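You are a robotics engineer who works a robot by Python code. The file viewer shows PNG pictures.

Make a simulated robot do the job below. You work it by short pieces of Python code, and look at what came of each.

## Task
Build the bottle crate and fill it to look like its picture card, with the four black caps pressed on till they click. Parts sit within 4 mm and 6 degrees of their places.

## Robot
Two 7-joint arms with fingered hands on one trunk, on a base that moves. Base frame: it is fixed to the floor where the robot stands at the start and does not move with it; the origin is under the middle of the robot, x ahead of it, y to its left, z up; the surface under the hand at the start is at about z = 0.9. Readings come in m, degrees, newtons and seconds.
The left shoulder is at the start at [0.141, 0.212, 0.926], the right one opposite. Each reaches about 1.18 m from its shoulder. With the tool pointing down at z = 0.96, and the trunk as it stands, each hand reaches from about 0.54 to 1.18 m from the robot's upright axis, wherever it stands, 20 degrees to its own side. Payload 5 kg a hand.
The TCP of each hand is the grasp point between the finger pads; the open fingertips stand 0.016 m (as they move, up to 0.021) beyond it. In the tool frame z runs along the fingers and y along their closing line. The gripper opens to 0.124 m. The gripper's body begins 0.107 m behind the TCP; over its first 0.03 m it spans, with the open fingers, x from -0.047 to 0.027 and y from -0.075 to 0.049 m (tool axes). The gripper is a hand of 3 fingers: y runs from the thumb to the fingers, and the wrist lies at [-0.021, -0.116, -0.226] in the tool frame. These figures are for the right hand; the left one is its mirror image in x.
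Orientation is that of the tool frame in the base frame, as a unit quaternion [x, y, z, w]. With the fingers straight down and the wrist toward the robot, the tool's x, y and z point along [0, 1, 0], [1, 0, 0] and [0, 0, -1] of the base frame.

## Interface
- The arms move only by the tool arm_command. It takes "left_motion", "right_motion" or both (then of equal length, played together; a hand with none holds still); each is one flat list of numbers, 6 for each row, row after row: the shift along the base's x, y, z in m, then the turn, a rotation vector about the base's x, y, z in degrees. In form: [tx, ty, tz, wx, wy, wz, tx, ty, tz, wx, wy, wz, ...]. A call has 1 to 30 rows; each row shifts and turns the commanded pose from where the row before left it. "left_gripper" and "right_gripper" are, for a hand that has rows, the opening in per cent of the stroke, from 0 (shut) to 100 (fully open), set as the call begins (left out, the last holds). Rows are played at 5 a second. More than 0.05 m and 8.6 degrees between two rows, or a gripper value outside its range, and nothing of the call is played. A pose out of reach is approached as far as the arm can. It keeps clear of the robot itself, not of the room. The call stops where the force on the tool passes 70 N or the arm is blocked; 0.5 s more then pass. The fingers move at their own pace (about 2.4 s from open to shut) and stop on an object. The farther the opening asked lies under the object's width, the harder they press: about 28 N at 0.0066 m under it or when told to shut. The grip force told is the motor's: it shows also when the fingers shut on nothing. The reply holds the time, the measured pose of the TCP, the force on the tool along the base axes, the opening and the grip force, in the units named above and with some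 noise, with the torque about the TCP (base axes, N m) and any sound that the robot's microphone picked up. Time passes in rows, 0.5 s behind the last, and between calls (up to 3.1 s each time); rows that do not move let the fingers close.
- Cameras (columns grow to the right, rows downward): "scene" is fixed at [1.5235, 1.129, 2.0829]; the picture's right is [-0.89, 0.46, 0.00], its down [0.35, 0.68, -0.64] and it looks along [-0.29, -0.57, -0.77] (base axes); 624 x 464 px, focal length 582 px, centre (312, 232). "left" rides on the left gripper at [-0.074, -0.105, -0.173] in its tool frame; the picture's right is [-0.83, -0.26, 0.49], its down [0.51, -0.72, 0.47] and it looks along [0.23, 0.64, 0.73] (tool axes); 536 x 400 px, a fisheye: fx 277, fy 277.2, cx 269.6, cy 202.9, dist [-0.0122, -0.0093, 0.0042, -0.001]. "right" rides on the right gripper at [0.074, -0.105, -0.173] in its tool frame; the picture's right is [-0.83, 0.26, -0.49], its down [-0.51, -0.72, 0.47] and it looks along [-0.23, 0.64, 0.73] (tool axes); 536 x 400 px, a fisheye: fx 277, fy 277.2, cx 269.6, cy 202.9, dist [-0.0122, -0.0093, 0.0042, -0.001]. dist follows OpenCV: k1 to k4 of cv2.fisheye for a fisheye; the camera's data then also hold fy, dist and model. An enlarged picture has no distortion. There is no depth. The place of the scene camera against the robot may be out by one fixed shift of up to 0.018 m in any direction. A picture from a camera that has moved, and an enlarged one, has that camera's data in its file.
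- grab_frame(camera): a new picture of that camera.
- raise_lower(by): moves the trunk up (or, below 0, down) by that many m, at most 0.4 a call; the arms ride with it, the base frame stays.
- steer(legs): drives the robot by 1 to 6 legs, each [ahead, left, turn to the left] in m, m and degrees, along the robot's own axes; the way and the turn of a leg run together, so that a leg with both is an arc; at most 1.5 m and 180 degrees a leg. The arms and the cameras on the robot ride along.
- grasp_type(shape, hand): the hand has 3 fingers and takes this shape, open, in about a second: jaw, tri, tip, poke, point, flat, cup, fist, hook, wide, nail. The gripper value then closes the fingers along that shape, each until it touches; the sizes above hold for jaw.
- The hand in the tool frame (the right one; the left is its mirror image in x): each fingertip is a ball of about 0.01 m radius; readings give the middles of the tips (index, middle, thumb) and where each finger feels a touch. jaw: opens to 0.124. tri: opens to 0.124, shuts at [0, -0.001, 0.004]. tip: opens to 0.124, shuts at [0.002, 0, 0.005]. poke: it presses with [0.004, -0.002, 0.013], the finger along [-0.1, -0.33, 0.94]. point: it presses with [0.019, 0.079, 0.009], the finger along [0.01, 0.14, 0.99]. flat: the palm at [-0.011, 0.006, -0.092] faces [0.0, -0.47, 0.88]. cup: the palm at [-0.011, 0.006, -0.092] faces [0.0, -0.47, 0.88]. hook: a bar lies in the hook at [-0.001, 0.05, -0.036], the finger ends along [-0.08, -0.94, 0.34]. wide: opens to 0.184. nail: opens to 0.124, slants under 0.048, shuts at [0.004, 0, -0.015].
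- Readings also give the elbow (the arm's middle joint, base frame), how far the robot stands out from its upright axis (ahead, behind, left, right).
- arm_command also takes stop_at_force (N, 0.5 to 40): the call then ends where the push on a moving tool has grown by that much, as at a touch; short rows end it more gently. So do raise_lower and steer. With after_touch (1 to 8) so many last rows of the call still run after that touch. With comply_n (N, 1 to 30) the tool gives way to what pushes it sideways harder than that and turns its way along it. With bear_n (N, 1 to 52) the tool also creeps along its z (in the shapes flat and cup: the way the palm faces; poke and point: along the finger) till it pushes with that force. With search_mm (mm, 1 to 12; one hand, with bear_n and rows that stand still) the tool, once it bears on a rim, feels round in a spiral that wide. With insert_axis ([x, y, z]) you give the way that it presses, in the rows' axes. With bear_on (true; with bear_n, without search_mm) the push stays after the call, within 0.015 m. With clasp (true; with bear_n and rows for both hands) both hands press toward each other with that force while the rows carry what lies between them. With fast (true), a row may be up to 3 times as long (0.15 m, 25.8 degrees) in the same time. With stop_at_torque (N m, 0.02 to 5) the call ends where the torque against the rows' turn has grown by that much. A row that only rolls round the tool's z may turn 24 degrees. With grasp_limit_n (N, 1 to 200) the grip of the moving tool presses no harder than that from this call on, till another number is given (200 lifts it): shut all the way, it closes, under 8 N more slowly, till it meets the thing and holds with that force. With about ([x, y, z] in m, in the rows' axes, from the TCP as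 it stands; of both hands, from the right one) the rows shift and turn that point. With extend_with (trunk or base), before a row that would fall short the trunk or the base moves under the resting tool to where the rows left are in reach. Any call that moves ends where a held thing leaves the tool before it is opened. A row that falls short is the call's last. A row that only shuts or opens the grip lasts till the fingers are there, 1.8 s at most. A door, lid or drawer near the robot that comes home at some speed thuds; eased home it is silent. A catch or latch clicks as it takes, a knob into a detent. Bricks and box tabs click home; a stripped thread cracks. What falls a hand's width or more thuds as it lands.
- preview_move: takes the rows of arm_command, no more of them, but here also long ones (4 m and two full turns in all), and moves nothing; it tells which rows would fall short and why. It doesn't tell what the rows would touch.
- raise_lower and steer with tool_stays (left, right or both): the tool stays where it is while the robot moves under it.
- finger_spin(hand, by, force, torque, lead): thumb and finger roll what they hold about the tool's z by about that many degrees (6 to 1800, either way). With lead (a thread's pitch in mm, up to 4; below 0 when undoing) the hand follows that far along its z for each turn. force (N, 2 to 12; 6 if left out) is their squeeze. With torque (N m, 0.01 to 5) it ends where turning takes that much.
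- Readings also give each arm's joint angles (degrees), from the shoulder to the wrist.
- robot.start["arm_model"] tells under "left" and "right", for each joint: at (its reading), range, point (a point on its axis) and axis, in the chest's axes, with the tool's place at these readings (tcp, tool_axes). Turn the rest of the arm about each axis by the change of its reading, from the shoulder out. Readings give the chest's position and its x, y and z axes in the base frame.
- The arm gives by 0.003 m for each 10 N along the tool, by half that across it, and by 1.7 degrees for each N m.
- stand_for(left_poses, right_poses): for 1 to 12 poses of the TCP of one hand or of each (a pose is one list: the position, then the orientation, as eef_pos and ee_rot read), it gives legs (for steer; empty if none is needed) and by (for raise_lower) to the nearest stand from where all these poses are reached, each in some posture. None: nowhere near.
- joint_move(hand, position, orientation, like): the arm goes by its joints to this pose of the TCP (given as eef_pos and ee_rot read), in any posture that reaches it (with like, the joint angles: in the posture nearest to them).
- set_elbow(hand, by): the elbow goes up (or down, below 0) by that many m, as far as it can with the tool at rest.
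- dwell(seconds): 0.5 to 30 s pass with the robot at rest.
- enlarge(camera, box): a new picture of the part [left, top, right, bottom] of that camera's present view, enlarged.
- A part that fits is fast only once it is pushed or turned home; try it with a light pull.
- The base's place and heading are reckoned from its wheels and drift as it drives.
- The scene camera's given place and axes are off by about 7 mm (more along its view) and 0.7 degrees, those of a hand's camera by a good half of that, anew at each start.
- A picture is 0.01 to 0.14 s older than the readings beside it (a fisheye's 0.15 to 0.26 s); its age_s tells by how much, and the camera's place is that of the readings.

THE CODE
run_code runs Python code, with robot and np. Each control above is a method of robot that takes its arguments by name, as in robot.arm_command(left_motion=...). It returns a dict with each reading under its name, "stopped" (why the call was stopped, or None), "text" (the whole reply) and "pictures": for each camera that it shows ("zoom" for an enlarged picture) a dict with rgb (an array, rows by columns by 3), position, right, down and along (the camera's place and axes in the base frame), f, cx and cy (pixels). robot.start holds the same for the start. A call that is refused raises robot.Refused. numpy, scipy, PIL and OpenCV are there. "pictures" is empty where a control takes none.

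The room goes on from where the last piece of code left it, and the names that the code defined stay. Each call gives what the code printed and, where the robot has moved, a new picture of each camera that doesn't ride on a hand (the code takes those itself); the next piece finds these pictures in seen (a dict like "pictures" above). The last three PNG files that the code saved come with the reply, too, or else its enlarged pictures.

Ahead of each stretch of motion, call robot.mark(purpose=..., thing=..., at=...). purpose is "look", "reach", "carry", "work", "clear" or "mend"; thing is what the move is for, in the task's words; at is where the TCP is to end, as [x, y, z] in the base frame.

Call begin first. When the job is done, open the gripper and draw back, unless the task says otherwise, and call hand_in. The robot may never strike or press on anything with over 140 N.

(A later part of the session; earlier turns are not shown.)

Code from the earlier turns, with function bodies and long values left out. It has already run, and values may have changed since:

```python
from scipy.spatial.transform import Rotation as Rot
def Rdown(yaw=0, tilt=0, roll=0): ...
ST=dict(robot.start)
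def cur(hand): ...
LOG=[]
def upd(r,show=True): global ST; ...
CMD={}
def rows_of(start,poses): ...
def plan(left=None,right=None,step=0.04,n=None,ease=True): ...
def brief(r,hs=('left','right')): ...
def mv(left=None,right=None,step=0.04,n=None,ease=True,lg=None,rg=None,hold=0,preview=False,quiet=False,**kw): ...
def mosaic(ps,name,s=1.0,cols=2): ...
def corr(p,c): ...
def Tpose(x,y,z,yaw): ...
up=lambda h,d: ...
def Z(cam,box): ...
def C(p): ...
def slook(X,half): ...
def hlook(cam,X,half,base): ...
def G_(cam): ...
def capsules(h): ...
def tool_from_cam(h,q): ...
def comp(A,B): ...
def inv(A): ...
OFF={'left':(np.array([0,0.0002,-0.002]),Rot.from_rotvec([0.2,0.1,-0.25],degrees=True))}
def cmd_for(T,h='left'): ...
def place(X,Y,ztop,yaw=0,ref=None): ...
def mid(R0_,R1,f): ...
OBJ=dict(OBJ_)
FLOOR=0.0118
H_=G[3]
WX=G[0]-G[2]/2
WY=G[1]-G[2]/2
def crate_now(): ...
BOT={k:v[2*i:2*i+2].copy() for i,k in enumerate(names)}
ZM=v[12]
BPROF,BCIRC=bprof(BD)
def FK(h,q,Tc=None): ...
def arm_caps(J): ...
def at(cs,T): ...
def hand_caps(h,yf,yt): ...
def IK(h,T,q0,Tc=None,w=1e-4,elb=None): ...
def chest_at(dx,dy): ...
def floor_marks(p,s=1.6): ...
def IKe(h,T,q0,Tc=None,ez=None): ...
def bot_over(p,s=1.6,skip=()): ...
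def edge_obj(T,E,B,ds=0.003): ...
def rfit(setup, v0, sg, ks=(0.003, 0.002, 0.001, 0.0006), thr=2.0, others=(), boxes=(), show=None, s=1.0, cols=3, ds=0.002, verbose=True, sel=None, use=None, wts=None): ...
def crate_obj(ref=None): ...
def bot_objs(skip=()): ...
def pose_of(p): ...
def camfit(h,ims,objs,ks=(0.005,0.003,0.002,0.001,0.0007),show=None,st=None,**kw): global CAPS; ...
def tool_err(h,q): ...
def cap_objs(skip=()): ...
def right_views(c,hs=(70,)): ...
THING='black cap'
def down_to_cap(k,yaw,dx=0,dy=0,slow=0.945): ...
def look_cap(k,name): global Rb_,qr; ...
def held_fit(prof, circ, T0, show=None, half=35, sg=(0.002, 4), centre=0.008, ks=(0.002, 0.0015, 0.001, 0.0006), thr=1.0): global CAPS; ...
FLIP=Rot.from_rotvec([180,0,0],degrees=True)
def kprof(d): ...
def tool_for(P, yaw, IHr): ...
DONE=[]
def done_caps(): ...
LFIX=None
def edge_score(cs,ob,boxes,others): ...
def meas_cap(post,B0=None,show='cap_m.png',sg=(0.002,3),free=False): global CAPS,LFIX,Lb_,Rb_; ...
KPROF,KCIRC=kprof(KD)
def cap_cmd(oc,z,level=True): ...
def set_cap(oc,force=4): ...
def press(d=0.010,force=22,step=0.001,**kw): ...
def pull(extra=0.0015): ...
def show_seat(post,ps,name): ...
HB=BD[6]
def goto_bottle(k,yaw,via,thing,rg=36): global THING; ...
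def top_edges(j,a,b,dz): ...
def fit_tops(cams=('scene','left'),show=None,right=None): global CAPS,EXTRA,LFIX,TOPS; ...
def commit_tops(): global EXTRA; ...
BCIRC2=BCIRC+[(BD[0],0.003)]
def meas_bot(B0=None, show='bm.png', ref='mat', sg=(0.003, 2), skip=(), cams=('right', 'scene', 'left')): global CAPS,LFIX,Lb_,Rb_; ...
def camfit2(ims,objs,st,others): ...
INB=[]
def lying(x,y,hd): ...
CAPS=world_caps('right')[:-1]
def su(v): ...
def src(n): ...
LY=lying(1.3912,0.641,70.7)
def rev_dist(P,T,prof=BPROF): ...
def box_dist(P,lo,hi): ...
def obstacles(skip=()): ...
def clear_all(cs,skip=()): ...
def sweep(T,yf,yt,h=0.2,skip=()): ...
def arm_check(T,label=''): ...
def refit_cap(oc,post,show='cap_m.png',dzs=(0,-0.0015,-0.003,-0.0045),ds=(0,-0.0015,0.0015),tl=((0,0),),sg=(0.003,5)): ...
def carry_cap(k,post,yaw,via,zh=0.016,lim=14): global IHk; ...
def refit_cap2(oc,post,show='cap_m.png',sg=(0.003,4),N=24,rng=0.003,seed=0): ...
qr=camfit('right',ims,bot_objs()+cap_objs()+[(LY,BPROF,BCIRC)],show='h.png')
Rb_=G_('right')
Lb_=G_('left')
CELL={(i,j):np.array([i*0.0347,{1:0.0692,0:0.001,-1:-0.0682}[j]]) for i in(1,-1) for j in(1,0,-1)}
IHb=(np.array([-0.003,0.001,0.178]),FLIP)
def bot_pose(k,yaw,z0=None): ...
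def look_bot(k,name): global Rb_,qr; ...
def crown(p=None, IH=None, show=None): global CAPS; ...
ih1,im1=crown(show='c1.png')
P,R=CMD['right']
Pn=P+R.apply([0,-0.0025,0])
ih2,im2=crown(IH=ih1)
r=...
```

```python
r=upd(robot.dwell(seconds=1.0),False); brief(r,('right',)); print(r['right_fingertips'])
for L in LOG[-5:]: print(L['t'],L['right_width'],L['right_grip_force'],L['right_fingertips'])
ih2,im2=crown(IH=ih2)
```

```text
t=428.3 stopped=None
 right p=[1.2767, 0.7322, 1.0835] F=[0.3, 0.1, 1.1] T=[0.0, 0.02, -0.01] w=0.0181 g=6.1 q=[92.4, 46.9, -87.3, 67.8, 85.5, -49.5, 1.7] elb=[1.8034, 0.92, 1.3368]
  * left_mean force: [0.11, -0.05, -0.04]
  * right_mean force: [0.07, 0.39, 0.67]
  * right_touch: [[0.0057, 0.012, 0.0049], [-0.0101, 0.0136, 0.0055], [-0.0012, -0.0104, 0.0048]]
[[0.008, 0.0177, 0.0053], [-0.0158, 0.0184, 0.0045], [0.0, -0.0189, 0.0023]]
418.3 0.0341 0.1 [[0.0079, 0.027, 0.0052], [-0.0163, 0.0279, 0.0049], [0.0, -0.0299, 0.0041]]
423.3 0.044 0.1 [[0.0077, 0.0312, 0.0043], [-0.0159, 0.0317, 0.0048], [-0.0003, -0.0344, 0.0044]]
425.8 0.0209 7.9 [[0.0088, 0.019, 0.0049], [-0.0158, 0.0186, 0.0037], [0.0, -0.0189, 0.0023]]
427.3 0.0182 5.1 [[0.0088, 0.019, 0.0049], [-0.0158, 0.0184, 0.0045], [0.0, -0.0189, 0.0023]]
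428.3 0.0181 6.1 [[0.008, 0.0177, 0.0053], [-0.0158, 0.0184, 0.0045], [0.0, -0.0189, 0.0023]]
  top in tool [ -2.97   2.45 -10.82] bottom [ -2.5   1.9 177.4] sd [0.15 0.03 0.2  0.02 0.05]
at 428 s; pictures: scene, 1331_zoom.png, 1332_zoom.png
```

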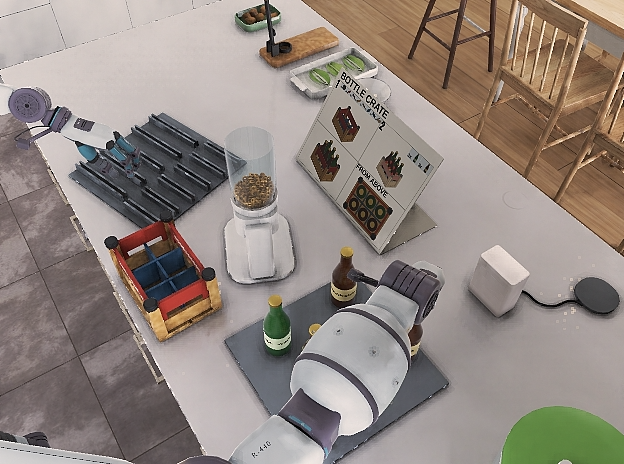

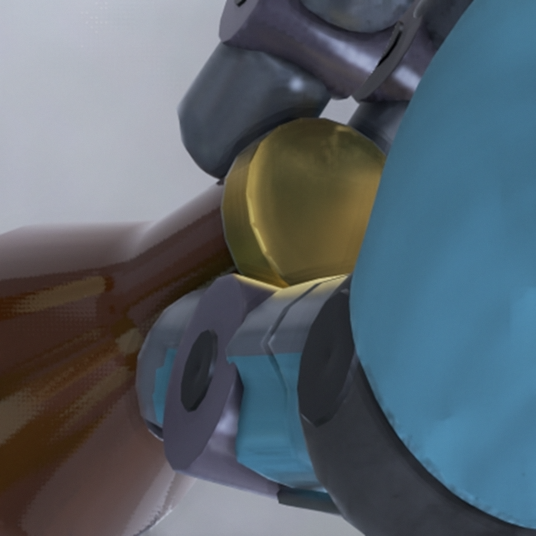

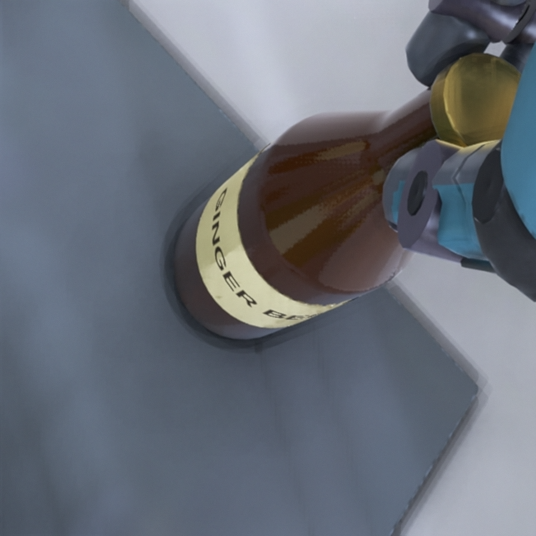

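```python
P,R=CMD['right']; robot.mark(purpose='carry',thing='brown bottle',at=list(map(float,P+[0,0,0.007])))
r=upd(robot.arm_command(right_motion=[0]*12+[0,0,0.003,0,0,0,0,0,0.004,0,0,0],right_gripper=10.5,grasp_limit_n=13),False); brief(r,('right',)); CMD['right']=(P+[0,0,0.007],R); print(r['right_fingertips'])
ih3,im3=crown(IH=ih2)
def top_of(ih): return ih[0]+ih[1].apply([0,0,HB])
if not r['stopped'] and np.linalg.norm((top_of(ih3)-top_of(ih2))[:2])<0.0012:
    r=upd(robot.dwell(seconds=1.0),False); brief(r,('right',)); print(r['right_fingertips']); ih4,im4=crown(IH=ih3)
    mosaic([im2[0],im3[0],im4[0]],'c1.png',1,3)
```

```text
t=429.6 stopped=None
 right p=[1.2777, 0.7317, 1.0878] F=[-0.7, 0.1, -4.6] T=[0.0, -0.01, -0.01] w=0.0185 g=13.0 q=[92.7, 47.1, -87.1, 68.1, 85.4, -50.0, 1.8] elb=[1.8026, 0.9182, 1.3407]
  * right_touch: [[0.0046, 0.0116, 0.0055], [-0.0102, 0.0129, 0.0046], [0.0005, -0.0099, 0.0033]]
  * right joints allow a turn about the tool's z of: [140.0, -60.0]
[[0.008, 0.0177, 0.0053], [-0.0151, 0.0174, 0.0051], [0.0019, -0.0186, 0.0029]]
  top in tool [ -3.26   3.03 -10.44] bottom [  1.5  -1.1 177.7] sd [0.15 0.03 0.2  0.02 0.05]
t=430.6 stopped=None
 right p=[1.2773, 0.7317, 1.0875] F=[0.2, -0.2, -5.4] T=[-0.02, 0.0, 0.0] w=0.0185 g=13.4 q=[92.7, 47.1, -87.1, 68.0, 85.4, -50.0, 1.8] elb=[1.8026, 0.9182, 1.3407]
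  * left_mean force: [0.29, -0.06, -0.08]
  * right_mean force: [0.08, 0.08, -4.94]
  * right_touch: [[0.0052, 0.012, 0.0057], [-0.0098, 0.0126, 0.0056], [0.0002, -0.0113, 0.0032]]
[[0.008, 0.0177, 0.0053], [-0.0151, 0.0174, 0.0051], [0.0019, -0.0186, 0.0029]]
  top in tool [ -2.98   2.86 -10.28] bottom [ -0.3  -1.4 177.9] sd [0.14 0.03 0.18 0.01 0.05]
at 431 s; pictures: scene, c1.png
```

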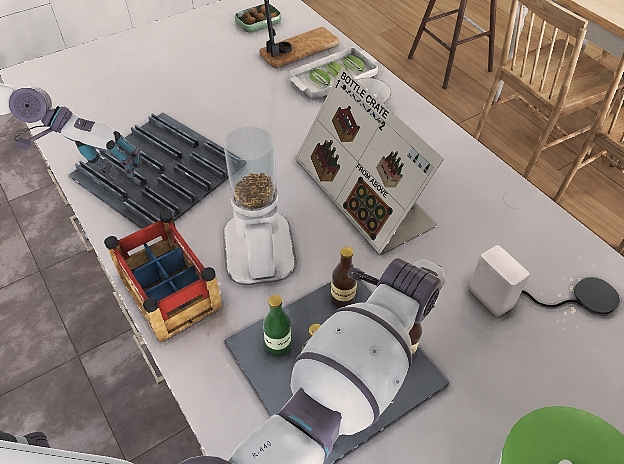

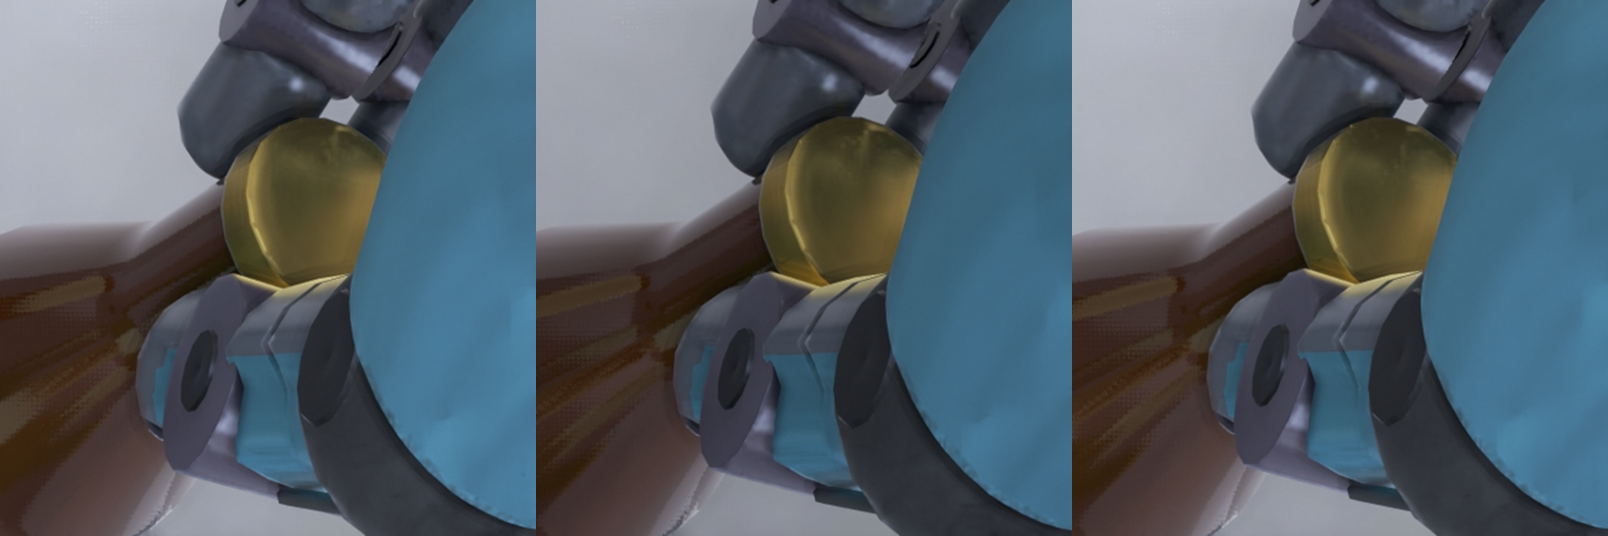

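```python
r=upd(robot.dwell(seconds=4.0),False); brief(r,('right',)); print(r['right_fingertips']); ih5,im5=crown(IH=ih4)
mosaic([im4[0],im5[0],im5[1]],'c1.png',1,3)
```

```text
t=434.6 stopped=None
 right p=[1.2778, 0.7337, 1.0877] F=[0.7, 0.7, -4.4] T=[-0.01, 0.03, -0.02] w=0.0182 g=13.2 q=[92.6, 47.0, -87.1, 68.0, 85.5, -50.0, 1.8] elb=[1.8026, 0.9182, 1.3407]
  * left_mean force: [-0.09, -0.19, -0.09]
  * right_mean force: [-0.04, -0.02, -4.99]
  * right_touch: [[0.0049, 0.012, 0.0048], [-0.0097, 0.013, 0.0053], [-0.0016, -0.0105, 0.0026]]
[[0.008, 0.0177, 0.0053], [-0.0151, 0.0174, 0.0051], [0.0001, -0.0192, 0.0027]]
  top in tool [ -3.4    2.9  -10.17] bottom [  0.2  -1.  178. ] sd [0.14 0.03 0.18 0.02 0.05]
at 435 s; pictures: scene, c1.png
```

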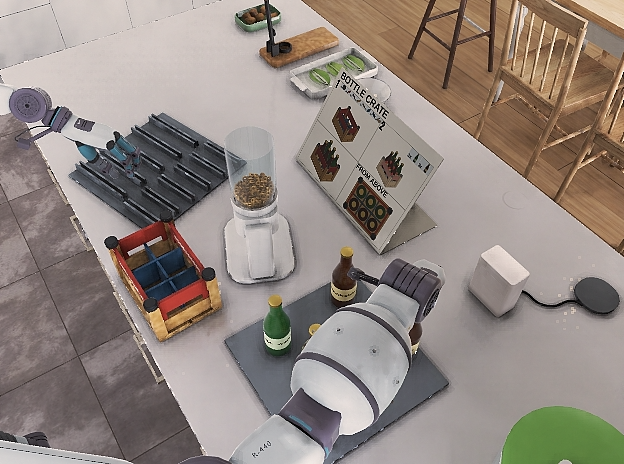

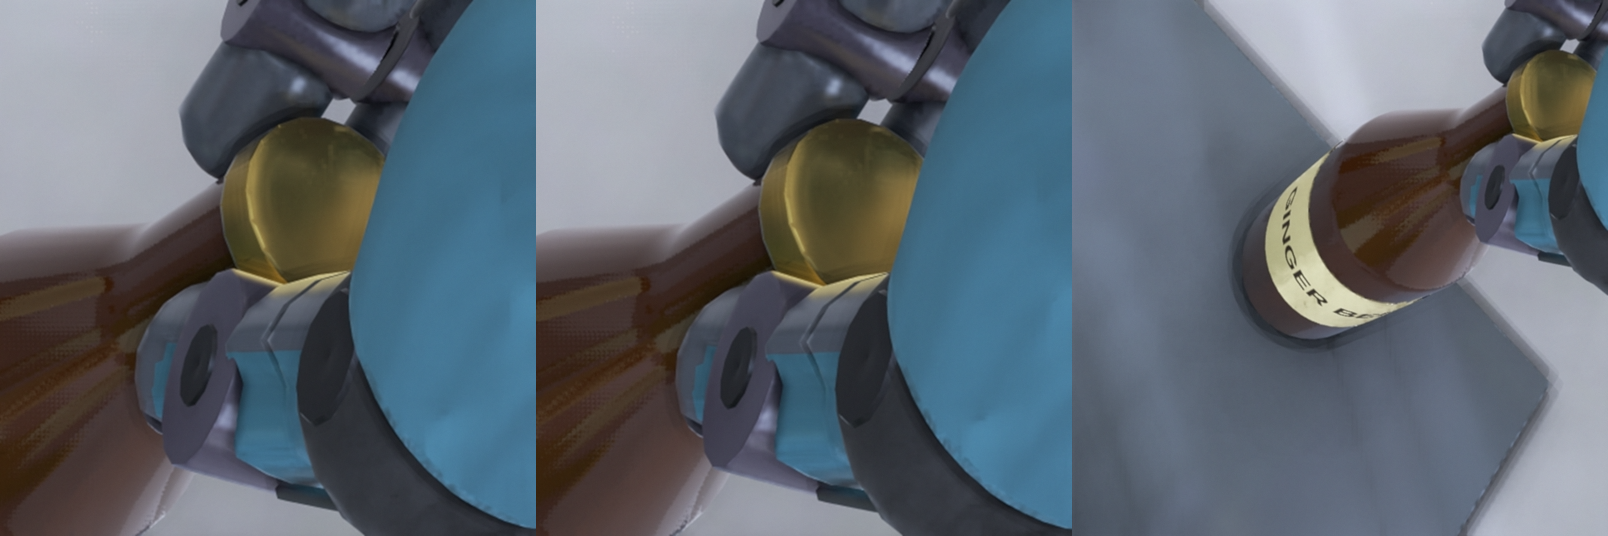

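```python
def carry_bot(k,cell,yaw,via,zh=0.146,step=0.03):
    global IHb
    Th=cmd_for(tool_for(place(*(CELL[cell]*[0.97,0.985]),zh)[0],yaw,(np.array([-0.001,0.0005,IHb[0][2]]),FLIP)),'right'); P0,R0_=CMD['right']
    robot.mark(purpose='carry',thing=THING,at=list(map(float,Th[0])))
    BOT.pop(k,None)
    w=[(np.array(p),mid(R0_,Th[1],f)) for p,f in via(P0,Th[0])]+[Th]
    return w
IHb=ih5; cell=(-1,1)
w=carry_bot('B2',cell,200,lambda P0,Pt:[(P0+[0,0,0.07],0),(P0+[0.02,-0.018,0.15],0),(P0+[0.07,-0.06,0.20],0.1),(np.array([1.45,0.585,1.298]),0.4),(np.array([1.58,0.45,1.29]),0.7),(np.array([1.655,0.32,1.265]),0.9),(Pt+[-0.002,0.025,0.015],1)])
mv(right=w,step=0.03,preview=True)
PS,n=plan(None,w,0.03); print(n)
worst=(9,)
for P_,R_ in PS['right']:
    B=comp((P_+OFF['right'][0],R_),IHb); cs=[(B[0]+[0,0,0.029],B[0]+[0,0,0.09],0.0295)]+[(B[0]+[0.025*np.cos(a),0.025*np.sin(a),0.004],B[0]+[0.025*np.cos(a),0.025*np.sin(a),0.05],0.005) for a in np.arange(0,6.28,0.5)]
    d=clear_all(cs)[0]; worst=min(worst,(d[0]/1e3,d[1],P_.round(3).tolist()))
print(worst)
```

```text
preview n=29: every row is in reach
right fingertips at the last pose, as now bent (base frame): [[1.661, 0.206, 1.221], [1.653, 0.227, 1.222], [1.693, 0.226, 1.223]]
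29
(np.float64(0.0222), 'G1', [1.491, 0.542, 1.295])
at 435 s; pictures: scene
```

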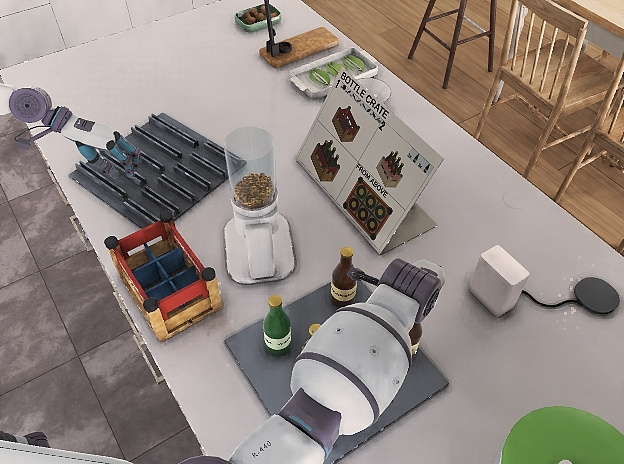

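```python
r=mv(right=w,step=0.03)
def cell_err(ob,cell):
    Tc=Tpose(*OBJ['crate1']); L=comp(inv(Tc),ob['B']); top=L[0]+L[1].apply([0,0,HB])
    print('  in crate: bottom - cell',((L[0][:2]-CELL[cell])*1e3).round(2),'z',round(L[0][2]*1e3,1),'top - cell',((top[:2]-CELL[cell])*1e3).round(2)); return L
if not r['stopped']:
    ob=meas_bot(show='bm.png',ref='crate',cams=('right','left')); L=cell_err(ob,cell)
```

```text
t=440.8 stopped=None
 right p=[1.6742, 0.2183, 1.2281] F=[-0.6, 1.1, -4.8] T=[0.0, 0.01, -0.02] w=0.0188 g=12.6 q=[110.7, 19.1, -90.0, 123.2, 64.7, -84.3, 87.2] elb=[1.6991, 0.7135, 1.4672]
  * right_touch: [[0.0044, 0.0124, 0.0053], [-0.0106, 0.0124, 0.0033], [0.0002, -0.0107, 0.0027]]
  * right joints allow a turn about the tool's z of: [140.0, -240.0]
  right tool [1.6759 0.2195 1.2279] - reading [ 1.7  1.2 -0.2] [ 0.27 -0.29 -0.67] - cmd [0.3 0.4 1.5] [ 0.18 -0.23 -0.72]
  crate moved [-0.81  3.2   0.21]
  fit [(0, 0, 107, 0.11), (1, 0, 157, 0.13), (2, 0, 146, 0.25)]
  bottom [1.6754 0.2171 1.0505] lean [-0.64  1.35] sd [0.03 0.02 0.05 0.01 0.02] in tool [  2.4   2.1 177.4] [-1.6 -0.1] top [ -2.7   1.7 -10.7]
  in crate: bottom - cell [2.48 3.05] z 148.0 top - cell [ 4.51 -1.42]
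at 441 s; pictures: scene, bm_r.png
```

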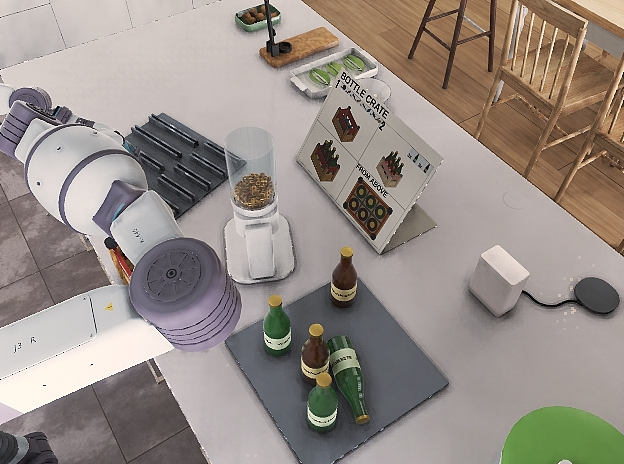

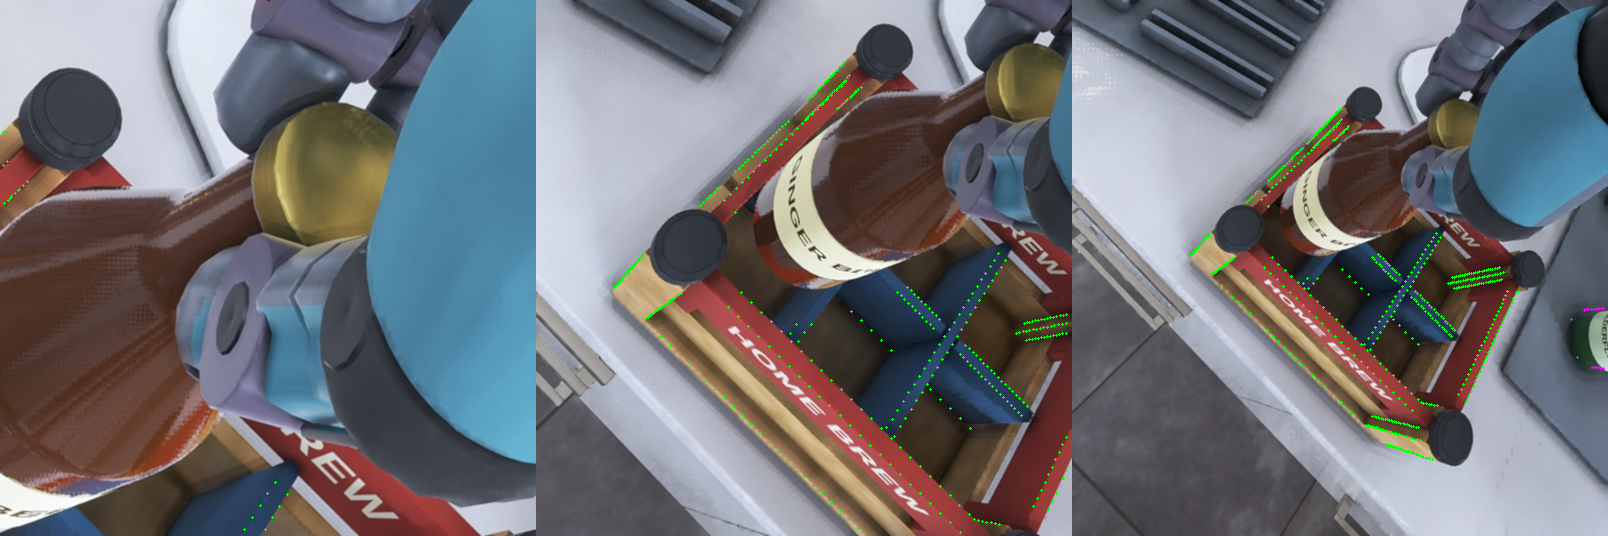

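```python
def done_cap_objs(): return [((place(p[0]*WX,p[1]*WY,H_)[0],Rot.identity()),KPROF,KCIRC) for p in DONE]
def meas_in(cell,show='bm.png',B0=None,sg=(0.003,2),held=True):
    global CAPS,LFIX,Rb_,Lb_
    Rb_=G_('right'); Lb_=G_('left'); Tt=tool_from_cam('right',C(Rb_))
    if B0 is None: B0=comp(Tt,IHb)
    pt=lambda h:B0[0]+B0[1].apply([0,0,h]); tc=OBJ['crate1'][:3]+[0,0,0.07]
    ims=[hlook('right',pt(0.165),50,Rb_),hlook('right',pt(0.04),75,Rb_),hlook('left',pt(0.05),70,Lb_),hlook('left',pt(0.15),70,Lb_)]
    ex=[hlook('right',tc,110,Rb_),hlook('left',tc,95,Lb_)]
    tp=np.array(ST['right_fingertips']); J,_=FK('right',ST['right_joint angles']); hcs=hand_caps('right',tp[:2,1].mean(),tp[2,1])
    CAPS=at(hcs,Tt)[:-3]+arm_caps(J)[:3]+capsules('left')[:-1]; fat=[(r_+0.004,z) for r_,z in BPROF]
    objs=[crate_obj()]+done_cap_objs(); oth=[(B0,fat)]+[(T_,[(r_+0.002,z) for r_,z in BPROF]) for T_,_ in INB]
    st={'right':pose_of(C(Rb_)),'left':LFIX}; al=ims[1:3]+ex
    def cams(v,L): b={'right':corr(st['right'],v[0:6]),'left':corr(st['left'],v[6:12])}; return [{**p,**b[p['cam']]} for p in L]
    v=rfit(lambda v:(cams(v,al),objs),np.zeros(12),([0.002]*3+[0.003]*3)*2,ks=(0.004,0.003,0.002,0.001,0.0006),others=oth,verbose=False,show='bm_r.png',cols=4)
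    cs=cams(v,ims); print('  left cam',(v[6:9]*1e3).round(1),np.degrees(v[9:12]).round(2)); LFIX=pose_of(cs[2]); Tt=tool_err('right',cs[0])
    CAPS=at(hcs,Tt)[:-3]+arm_caps(J)[:3]+capsules('left')[:-1]
    if held: B0=comp(Tt,IHb)
    top=B0[0]+B0[1].apply([0,0,HB-0.015]); Tc=Tpose(*OBJ['crate1'])
    def pose(u): R=Rot.from_rotvec([u[3],u[4],0],degrees=True)*B0[1]; return top+u[:3]-R.apply([0,0,HB-0.015]),R
    u=rfit(lambda u:(cs,[(pose(u),BPROF,BCIRC2)]),np.zeros(5),[sg[0]]*3+[sg[1]]*2,ks=(0.006,0.004,0.002,0.001,0.0007),boxes=[(Tc[0],Tc[1],crate_now()[1])],others=done_caps()+INB,show=show,s=1.0,cols=4)
    B=pose(u); ih=comp(inv(Tt),B); a=B[1].apply([0,0,1])
    print('  lean',np.degrees(a[:2]).round(2),'in tool',(ih[0]*1e3).round(1),'top',(top_of(ih)*1e3).round(1))
    ob={'B':B,'ih':ih,'Tt':Tt,'cs':cs}; cell_err(ob,cell); return ob
ob=meas_in(cell)
```

```text
left cam [-0.6  2.7  1.4] [0.18 0.2  0.05]
  right tool [1.6756 0.2195 1.2274] - reading [ 1.4  1.2 -0.7] [ 0.28 -0.31 -0.68] - cmd [0.1 0.4 0.9] [ 0.19 -0.25 -0.73]
  fit [(0, 0, 87, 0.29), (1, 0, 159, 0.18), (2, 0, 163, 0.19), (3, 0, 125, 0.21)]
  lean [-0.7   1.46] in tool [  2.3   2.4 178.5] top [-3.3  2.  -9.6]
  in crate: bottom - cell [2.94 3.02] z 146.3 top - cell [ 5.14 -1.81]
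at 441 s; pictures: none, as the robot has not moved
```

View /workdir/runs/start0/bm.png

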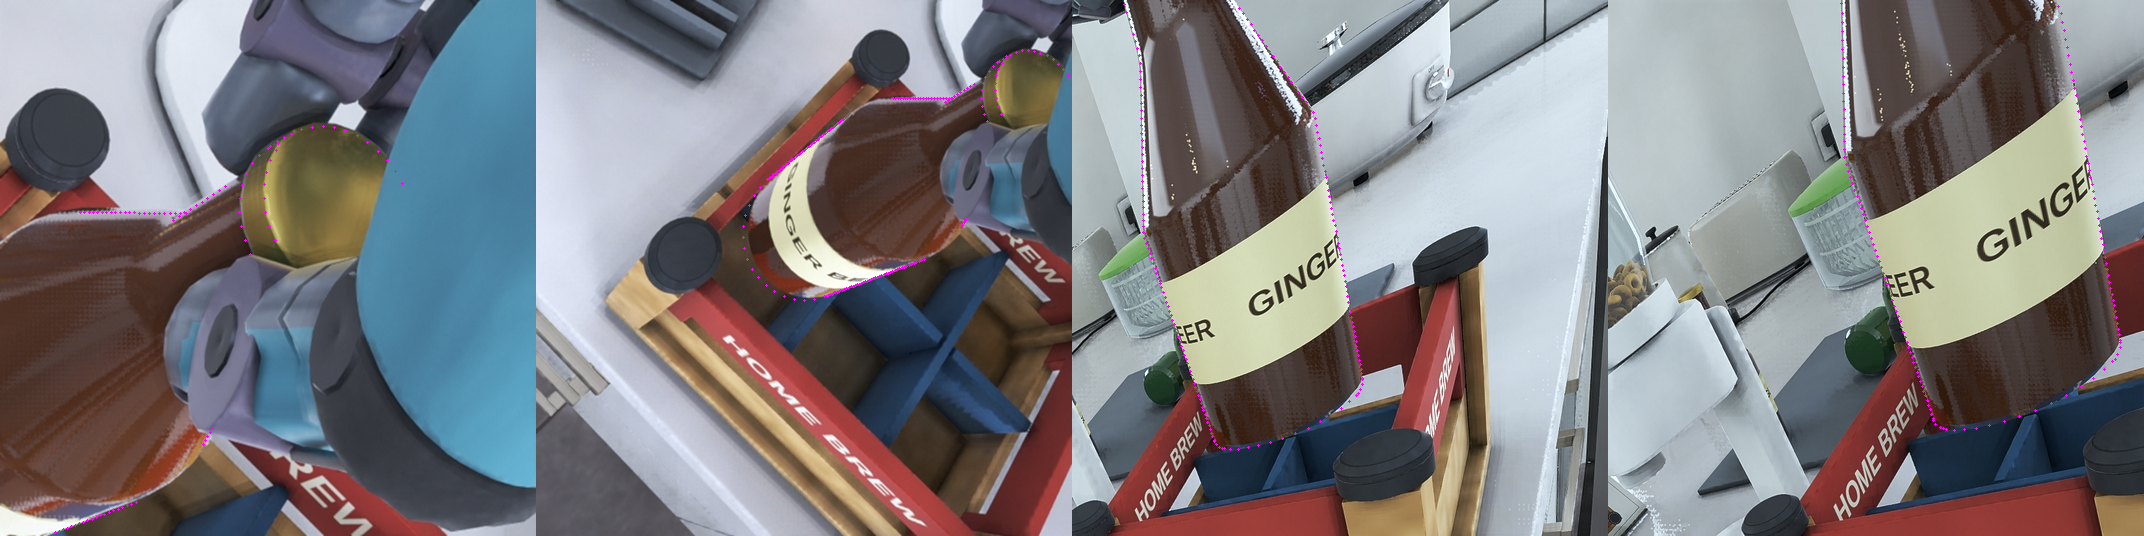

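View /workdir/runs/start0/bm_r.png

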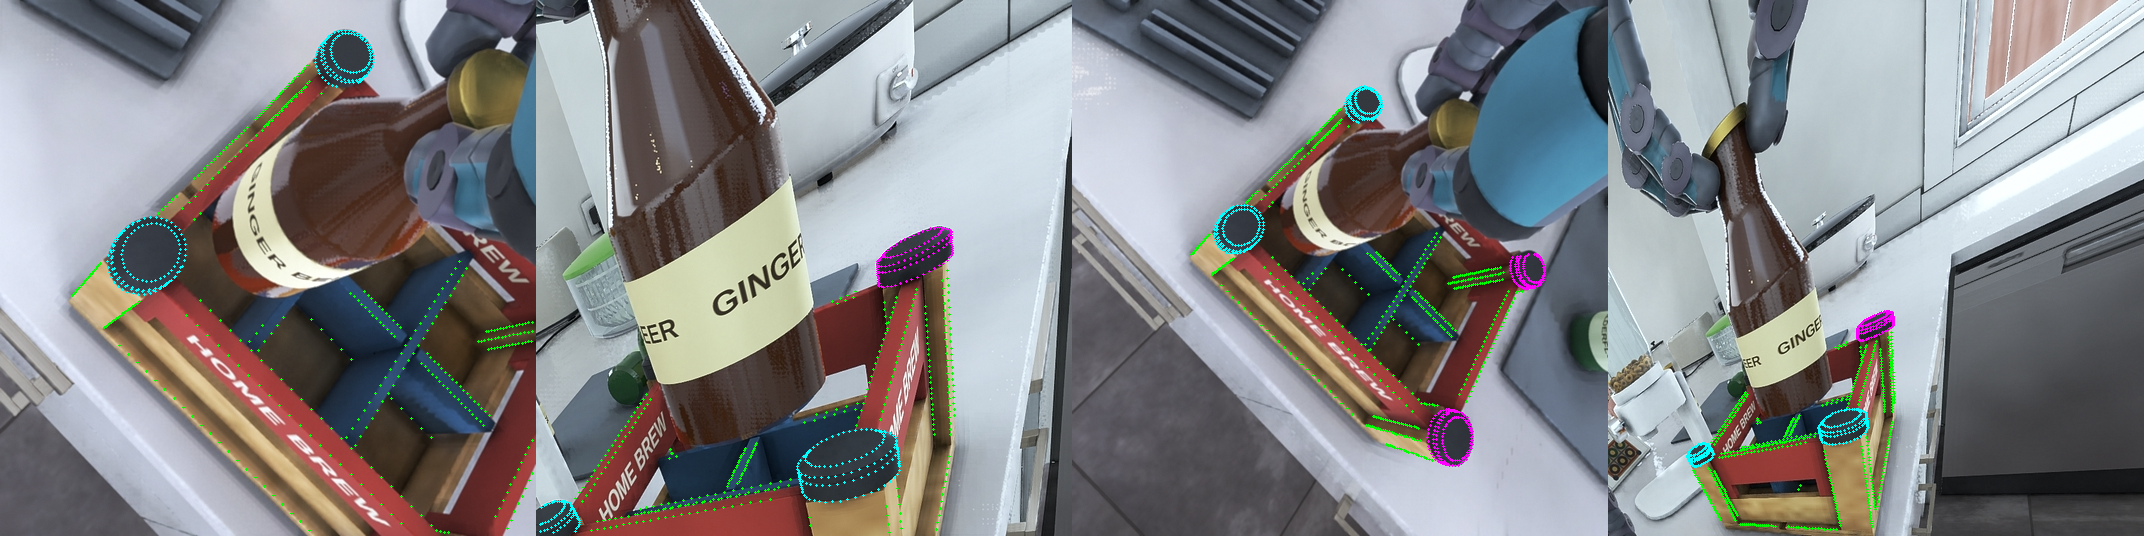

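```python
def bot_cmd(ob,cell,z,k=1.0,d=(0,0)):
    B=ob['B']; a=B[1].apply([0,0,1]); dR=Rot.from_rotvec(np.cross(a,[0,0,1])*k); P,R=ob['cmd']
    return place(*(CELL[cell]+d),z)[0]+dR.apply(P-B[0]),dR*R
def lower_bot(ob,cell,force=2.5):
    ob['cmd']=CMD['right']; z0=ob['B'][0][2]-OBJ['crate1'][2]; din=-CELL[cell]*[0.03,0.012]
    zs=[z for z in(0.140,0.130,0.118) if z<z0-0.002]; ps=[bot_cmd(ob,cell,z,d=din) for z in zs]
    ps+=[bot_cmd(ob,cell,z) for z in(0.10,0.088,0.078,0.06,0.04,0.025,0.016,0.011,0.007,0.004)]
    robot.mark(purpose='carry',thing=THING,at=list(map(float,bot_cmd(ob,cell,FLOOR)[0])))
    r=upd(robot.arm_command(right_motion=rows_of(CMD['right'],ps),stop_at_force=force),False)
    CMD['right']=(np.r_[ps[-1][0][:2],cur('right')[0][2]],ps[-1][1]) if r['stopped'] else ps[-1]
    brief(r,('right',)); z=CMD['right'][0][2]-ps[-1][0][2]+0.004; print('bottom in crate (mm)',round(z*1e3,1),'floor',FLOOR*1e3); return r,z
IHb=ob['ih']; r,z=lower_bot(ob,cell)
ob2=meas_in(cell)
```

```text
t=447.1 stopped=stopped in row 13 (right hand): the force on the tool changed by as much as was asked; the commanded pose now lies on the row's line, as far along as the tool got
 right p=[1.6792, 0.218, 1.0904] F=[0.5, 1.2, -1.8] T=[-0.03, -0.02, -0.01] w=0.0184 g=13.4 q=[102.2, 17.0, -100.8, 124.2, 49.4, -81.8, 93.4] elb=[1.6902, 0.6979, 1.3931]
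  * right_touch: [[0.0048, 0.012, 0.0049], [-0.0107, 0.0121, 0.0036], [-0.0005, -0.011, 0.0032]]
  * right joints allow a turn about the tool's z of: [80.0, -250.0]
  * stopped in row 13 (right hand): the force on the tool changed by as much as was asked; the commanded pose now lies on the row's line, as far along as the tool got
bottom in crate (mm) 10.3 floor 11.799999999999999
  left cam [ 0.  -0.3 -0.6] [ 0.03 -0.03 -0.01]
  right tool [1.6824 0.2174 1.089 ] - reading [ 3.2 -0.6 -1.4] [ 0.   -0.15 -0.64] - cmd [ 1.8 -0.3 -1.4] [-0.36 -0.07 -0.68]
  fit [(0, 0, 85, 0.07), (1, 0, 82, 0.09), (2, 0, 105, 0.23), (3, 0, 97, 0.19)]
  lean [ 0.14 -0.46] in tool [ -0.5   1.8 177.4] top [ -3.    2.5 -10.8]
  in crate: bottom - cell [-0.92 -0.48] z 9.2 top - cell [-1.35  1.05]
at 447 s; pictures: scene
```

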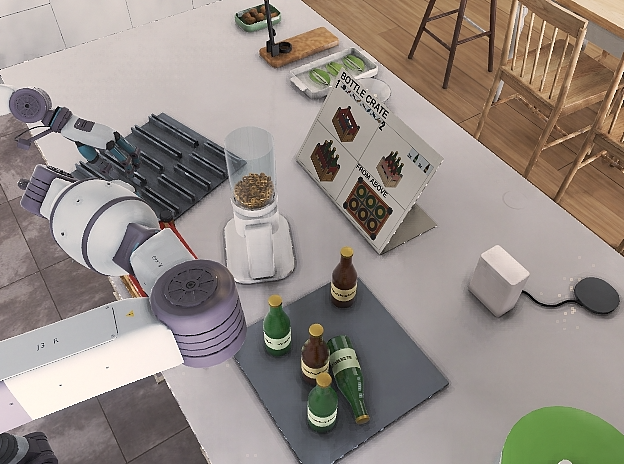

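View /workdir/runs/start0/bm.png

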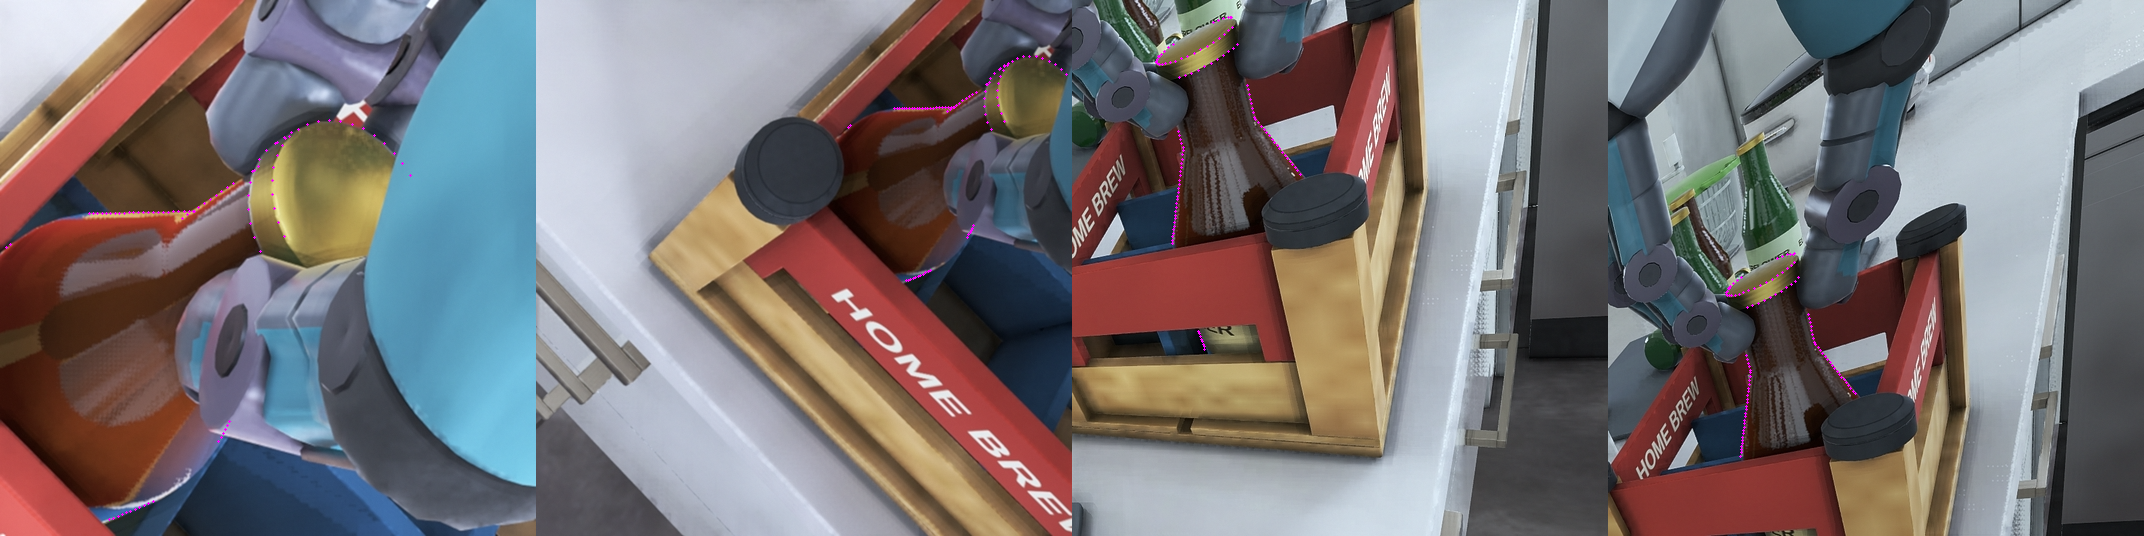

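```python
def bot_pose(k,yaw,z0=None):
    R=Rdown(yaw); return np.r_[BOT[k],(ZM if z0 is None else z0)+HB-0.0105]+R.apply([0.003,-0.002,0]),R
def let_go(ob,rg=34):
    INB.append(((ob['B'][0],Rot.identity()),BPROF))
    P0,R0_=CMD['right']; robot.mark(purpose='clear',thing=THING,at=list(map(float,P0+[0,0,0.04])))
    return mv(right=(P0+[0,0,-0.0005],R0_),n=1,hold=2,rg=rg)
r=let_go(ob2)
if r['right_width']>0.03:
    r=goto_bottle('B3',200,lambda P0,Pt:[(P0+[0,0,0.04],0),(np.array([1.665,0.27,1.155]),0.2),(np.array([1.58,0.48,1.165]),0.6),(np.array([1.485,0.635,1.16]),1)],'brown bottle',rg=34)
    T=look_bot('B3','b.png')
```

```text
t=448.9 stopped=None
 right p=[1.6803, 0.218, 1.0884] F=[0.3, 0.2, -0.2] T=[0.0, -0.03, -0.03] w=0.0426 g=0.1 q=[102.1, 17.0, -100.8, 124.2, 49.3, -81.7, 93.4] elb=[1.6897, 0.6979, 1.3901]
  * left_mean force: [-0.32, -0.33, 0.18]
  * right_mean force: [0.0, -0.16, -0.12]
  * right joints allow a turn about the tool's z of: [80.0, -250.0]
t=453.5 stopped=None
 right p=[1.469, 0.6641, 1.0832] F=[-0.4, 0.2, 0.9] T=[-0.02, 0.02, 0.0] w=0.0426 g=0.0 q=[102.1, 63.4, -101.8, 107.7, 68.8, -48.2, 33.7] elb=[1.9069, 1.0039, 1.3799]
  * right joints allow a turn about the tool's z of: [140.0, -190.0]
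  right tool [1.4704 0.6663 1.0829] - reading [ 1.4  2.2 -0.3] [-0.08 -0.33  0.46] - cmd [ 1.1  1.6 -0.9] [-0.2  -0.11  0.25]
  top in tool [ -2.4   1.3 -11.4] tips [[0.0081, 0.0314, 0.0043], [-0.0155, 0.0308, 0.0035], [-0.0003, -0.0325, 0.0033]] [[0.0048, 0.012, 0.0049], [-0.0107, 0.0121, 0.0036], [-0.0005, -0.011, 0.0032]]
at 453 s; pictures: scene, b.png
```

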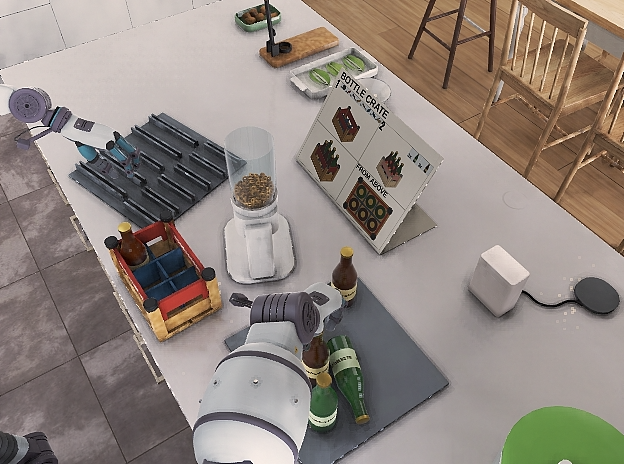

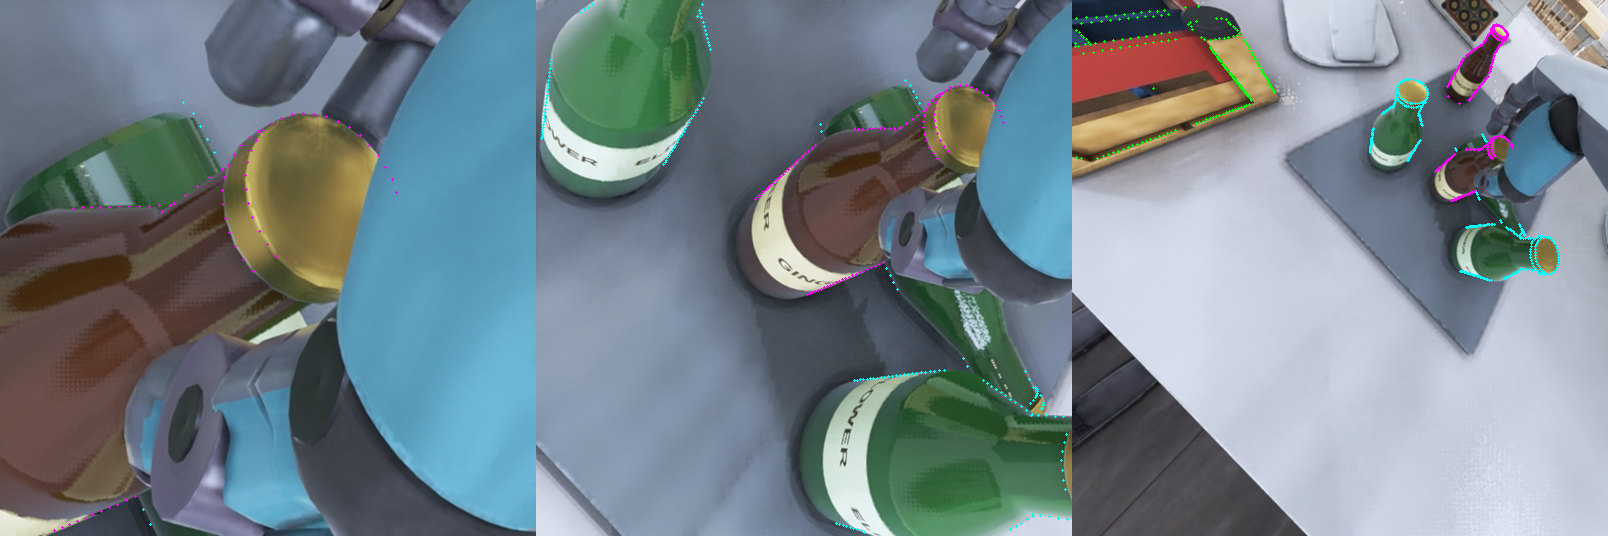

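```python
TOP=np.array([-0.003,0.0025,-0.0103])
def take_bot(k,T):
    global IHb
    t=T[1].inv().apply(np.r_[BOT[k],ZM+HB]-T[0]); P,R=CMD['right']; Pn=P+R.apply(t-TOP)
    robot.mark(purpose='reach',thing=THING,at=list(map(float,Pn)))
    r=mv(right=(Pn,R),n=1,hold=5,rg=10.5,grasp_limit_n=13)
    IH0=(TOP+[0,0,HB],FLIP); a,ia=crown(IH=IH0); print(r['right_fingertips'])
    ok=lambda r,ih:(not r['stopped']) and 7<r['right_grip_force']<16 and r['right_width']>0.0165 and all(x is not None for x in (r.get('right_touch') or [None])) and np.linalg.norm((top_of(ih)-TOP)[:2])<0.0015
    if not ok(r,a): mosaic(ia,'c1.png',1,2); print('CHECK GRIP'); return False
    robot.mark(purpose='carry',thing=THING,at=list(map(float,Pn+[0,0,0.009])))
    r=mv(right=(Pn+[0,0,0.009],R),n=2); b,ib=crown(IH=a); print(r['right_fingertips']); mosaic([ia[0],ib[0],ib[1]],'c1.png',1,3); IHb=b
    good=ok(r,b) and r['right_force'][2]<-3 and np.linalg.norm(top_of(b)-top_of(a))<0.0013
    print('HELD' if good else 'CHECK GRIP'); return good
good=take_bot('B3',T)
```

```text
t=454.7 stopped=None
 right p=[1.4708, 0.6643, 1.0839] F=[-1.1, -0.5, -0.3] T=[-0.01, 0.0, -0.01] w=0.0208 g=8.7 q=[102.1, 63.5, -101.7, 107.9, 68.8, -48.3, 33.8] elb=[1.9078, 1.0066, 1.3791]
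  * left_mean force: [0.05, 0.13, 0.23]
  * right_mean force: [0.0, -0.42, 0.4]
  * right_touch: [[0.0037, 0.0117, 0.0043], [-0.0115, 0.0115, 0.0049], [-0.0023, -0.0109, 0.0023]]
  * right joints allow a turn about the tool's z of: [140.0, -190.0]
  top in tool [ -2.71   1.03 -11.03] bottom [ -3.6   2.1 177.2] sd [0.15 0.03 0.2  0.01 0.04]
[[0.0075, 0.0178, 0.0051], [-0.0162, 0.0181, 0.0038], [-0.0002, -0.0202, 0.0032]]
t=455.6 stopped=None
 right p=[1.471, 0.6633, 1.0922] F=[0.3, -0.6, -5.8] T=[-0.05, 0.01, 0.01] w=0.0181 g=13.2 q=[102.6, 63.7, -101.2, 108.1, 69.4, -49.1, 33.4] elb=[1.9079, 1.0104, 1.38]
  * right_touch: [[0.0041, 0.0104, 0.0039], [-0.0109, 0.0116, 0.0037], [-0.0022, -0.0104, 0.0031]]
  * right joints allow a turn about the tool's z of: [140.0, -190.0]
  top in tool [-3.46  1.51 -9.81] bottom [ -2.1  -3.  178.4] sd [0.14 0.03 0.18 0.01 0.04]
[[0.0076, 0.0172, 0.0048], [-0.0149, 0.0182, 0.0048], [-0.0003, -0.0181, 0.0027]]
CHECK GRIP
at 456 s; pictures: scene, c1.png
```

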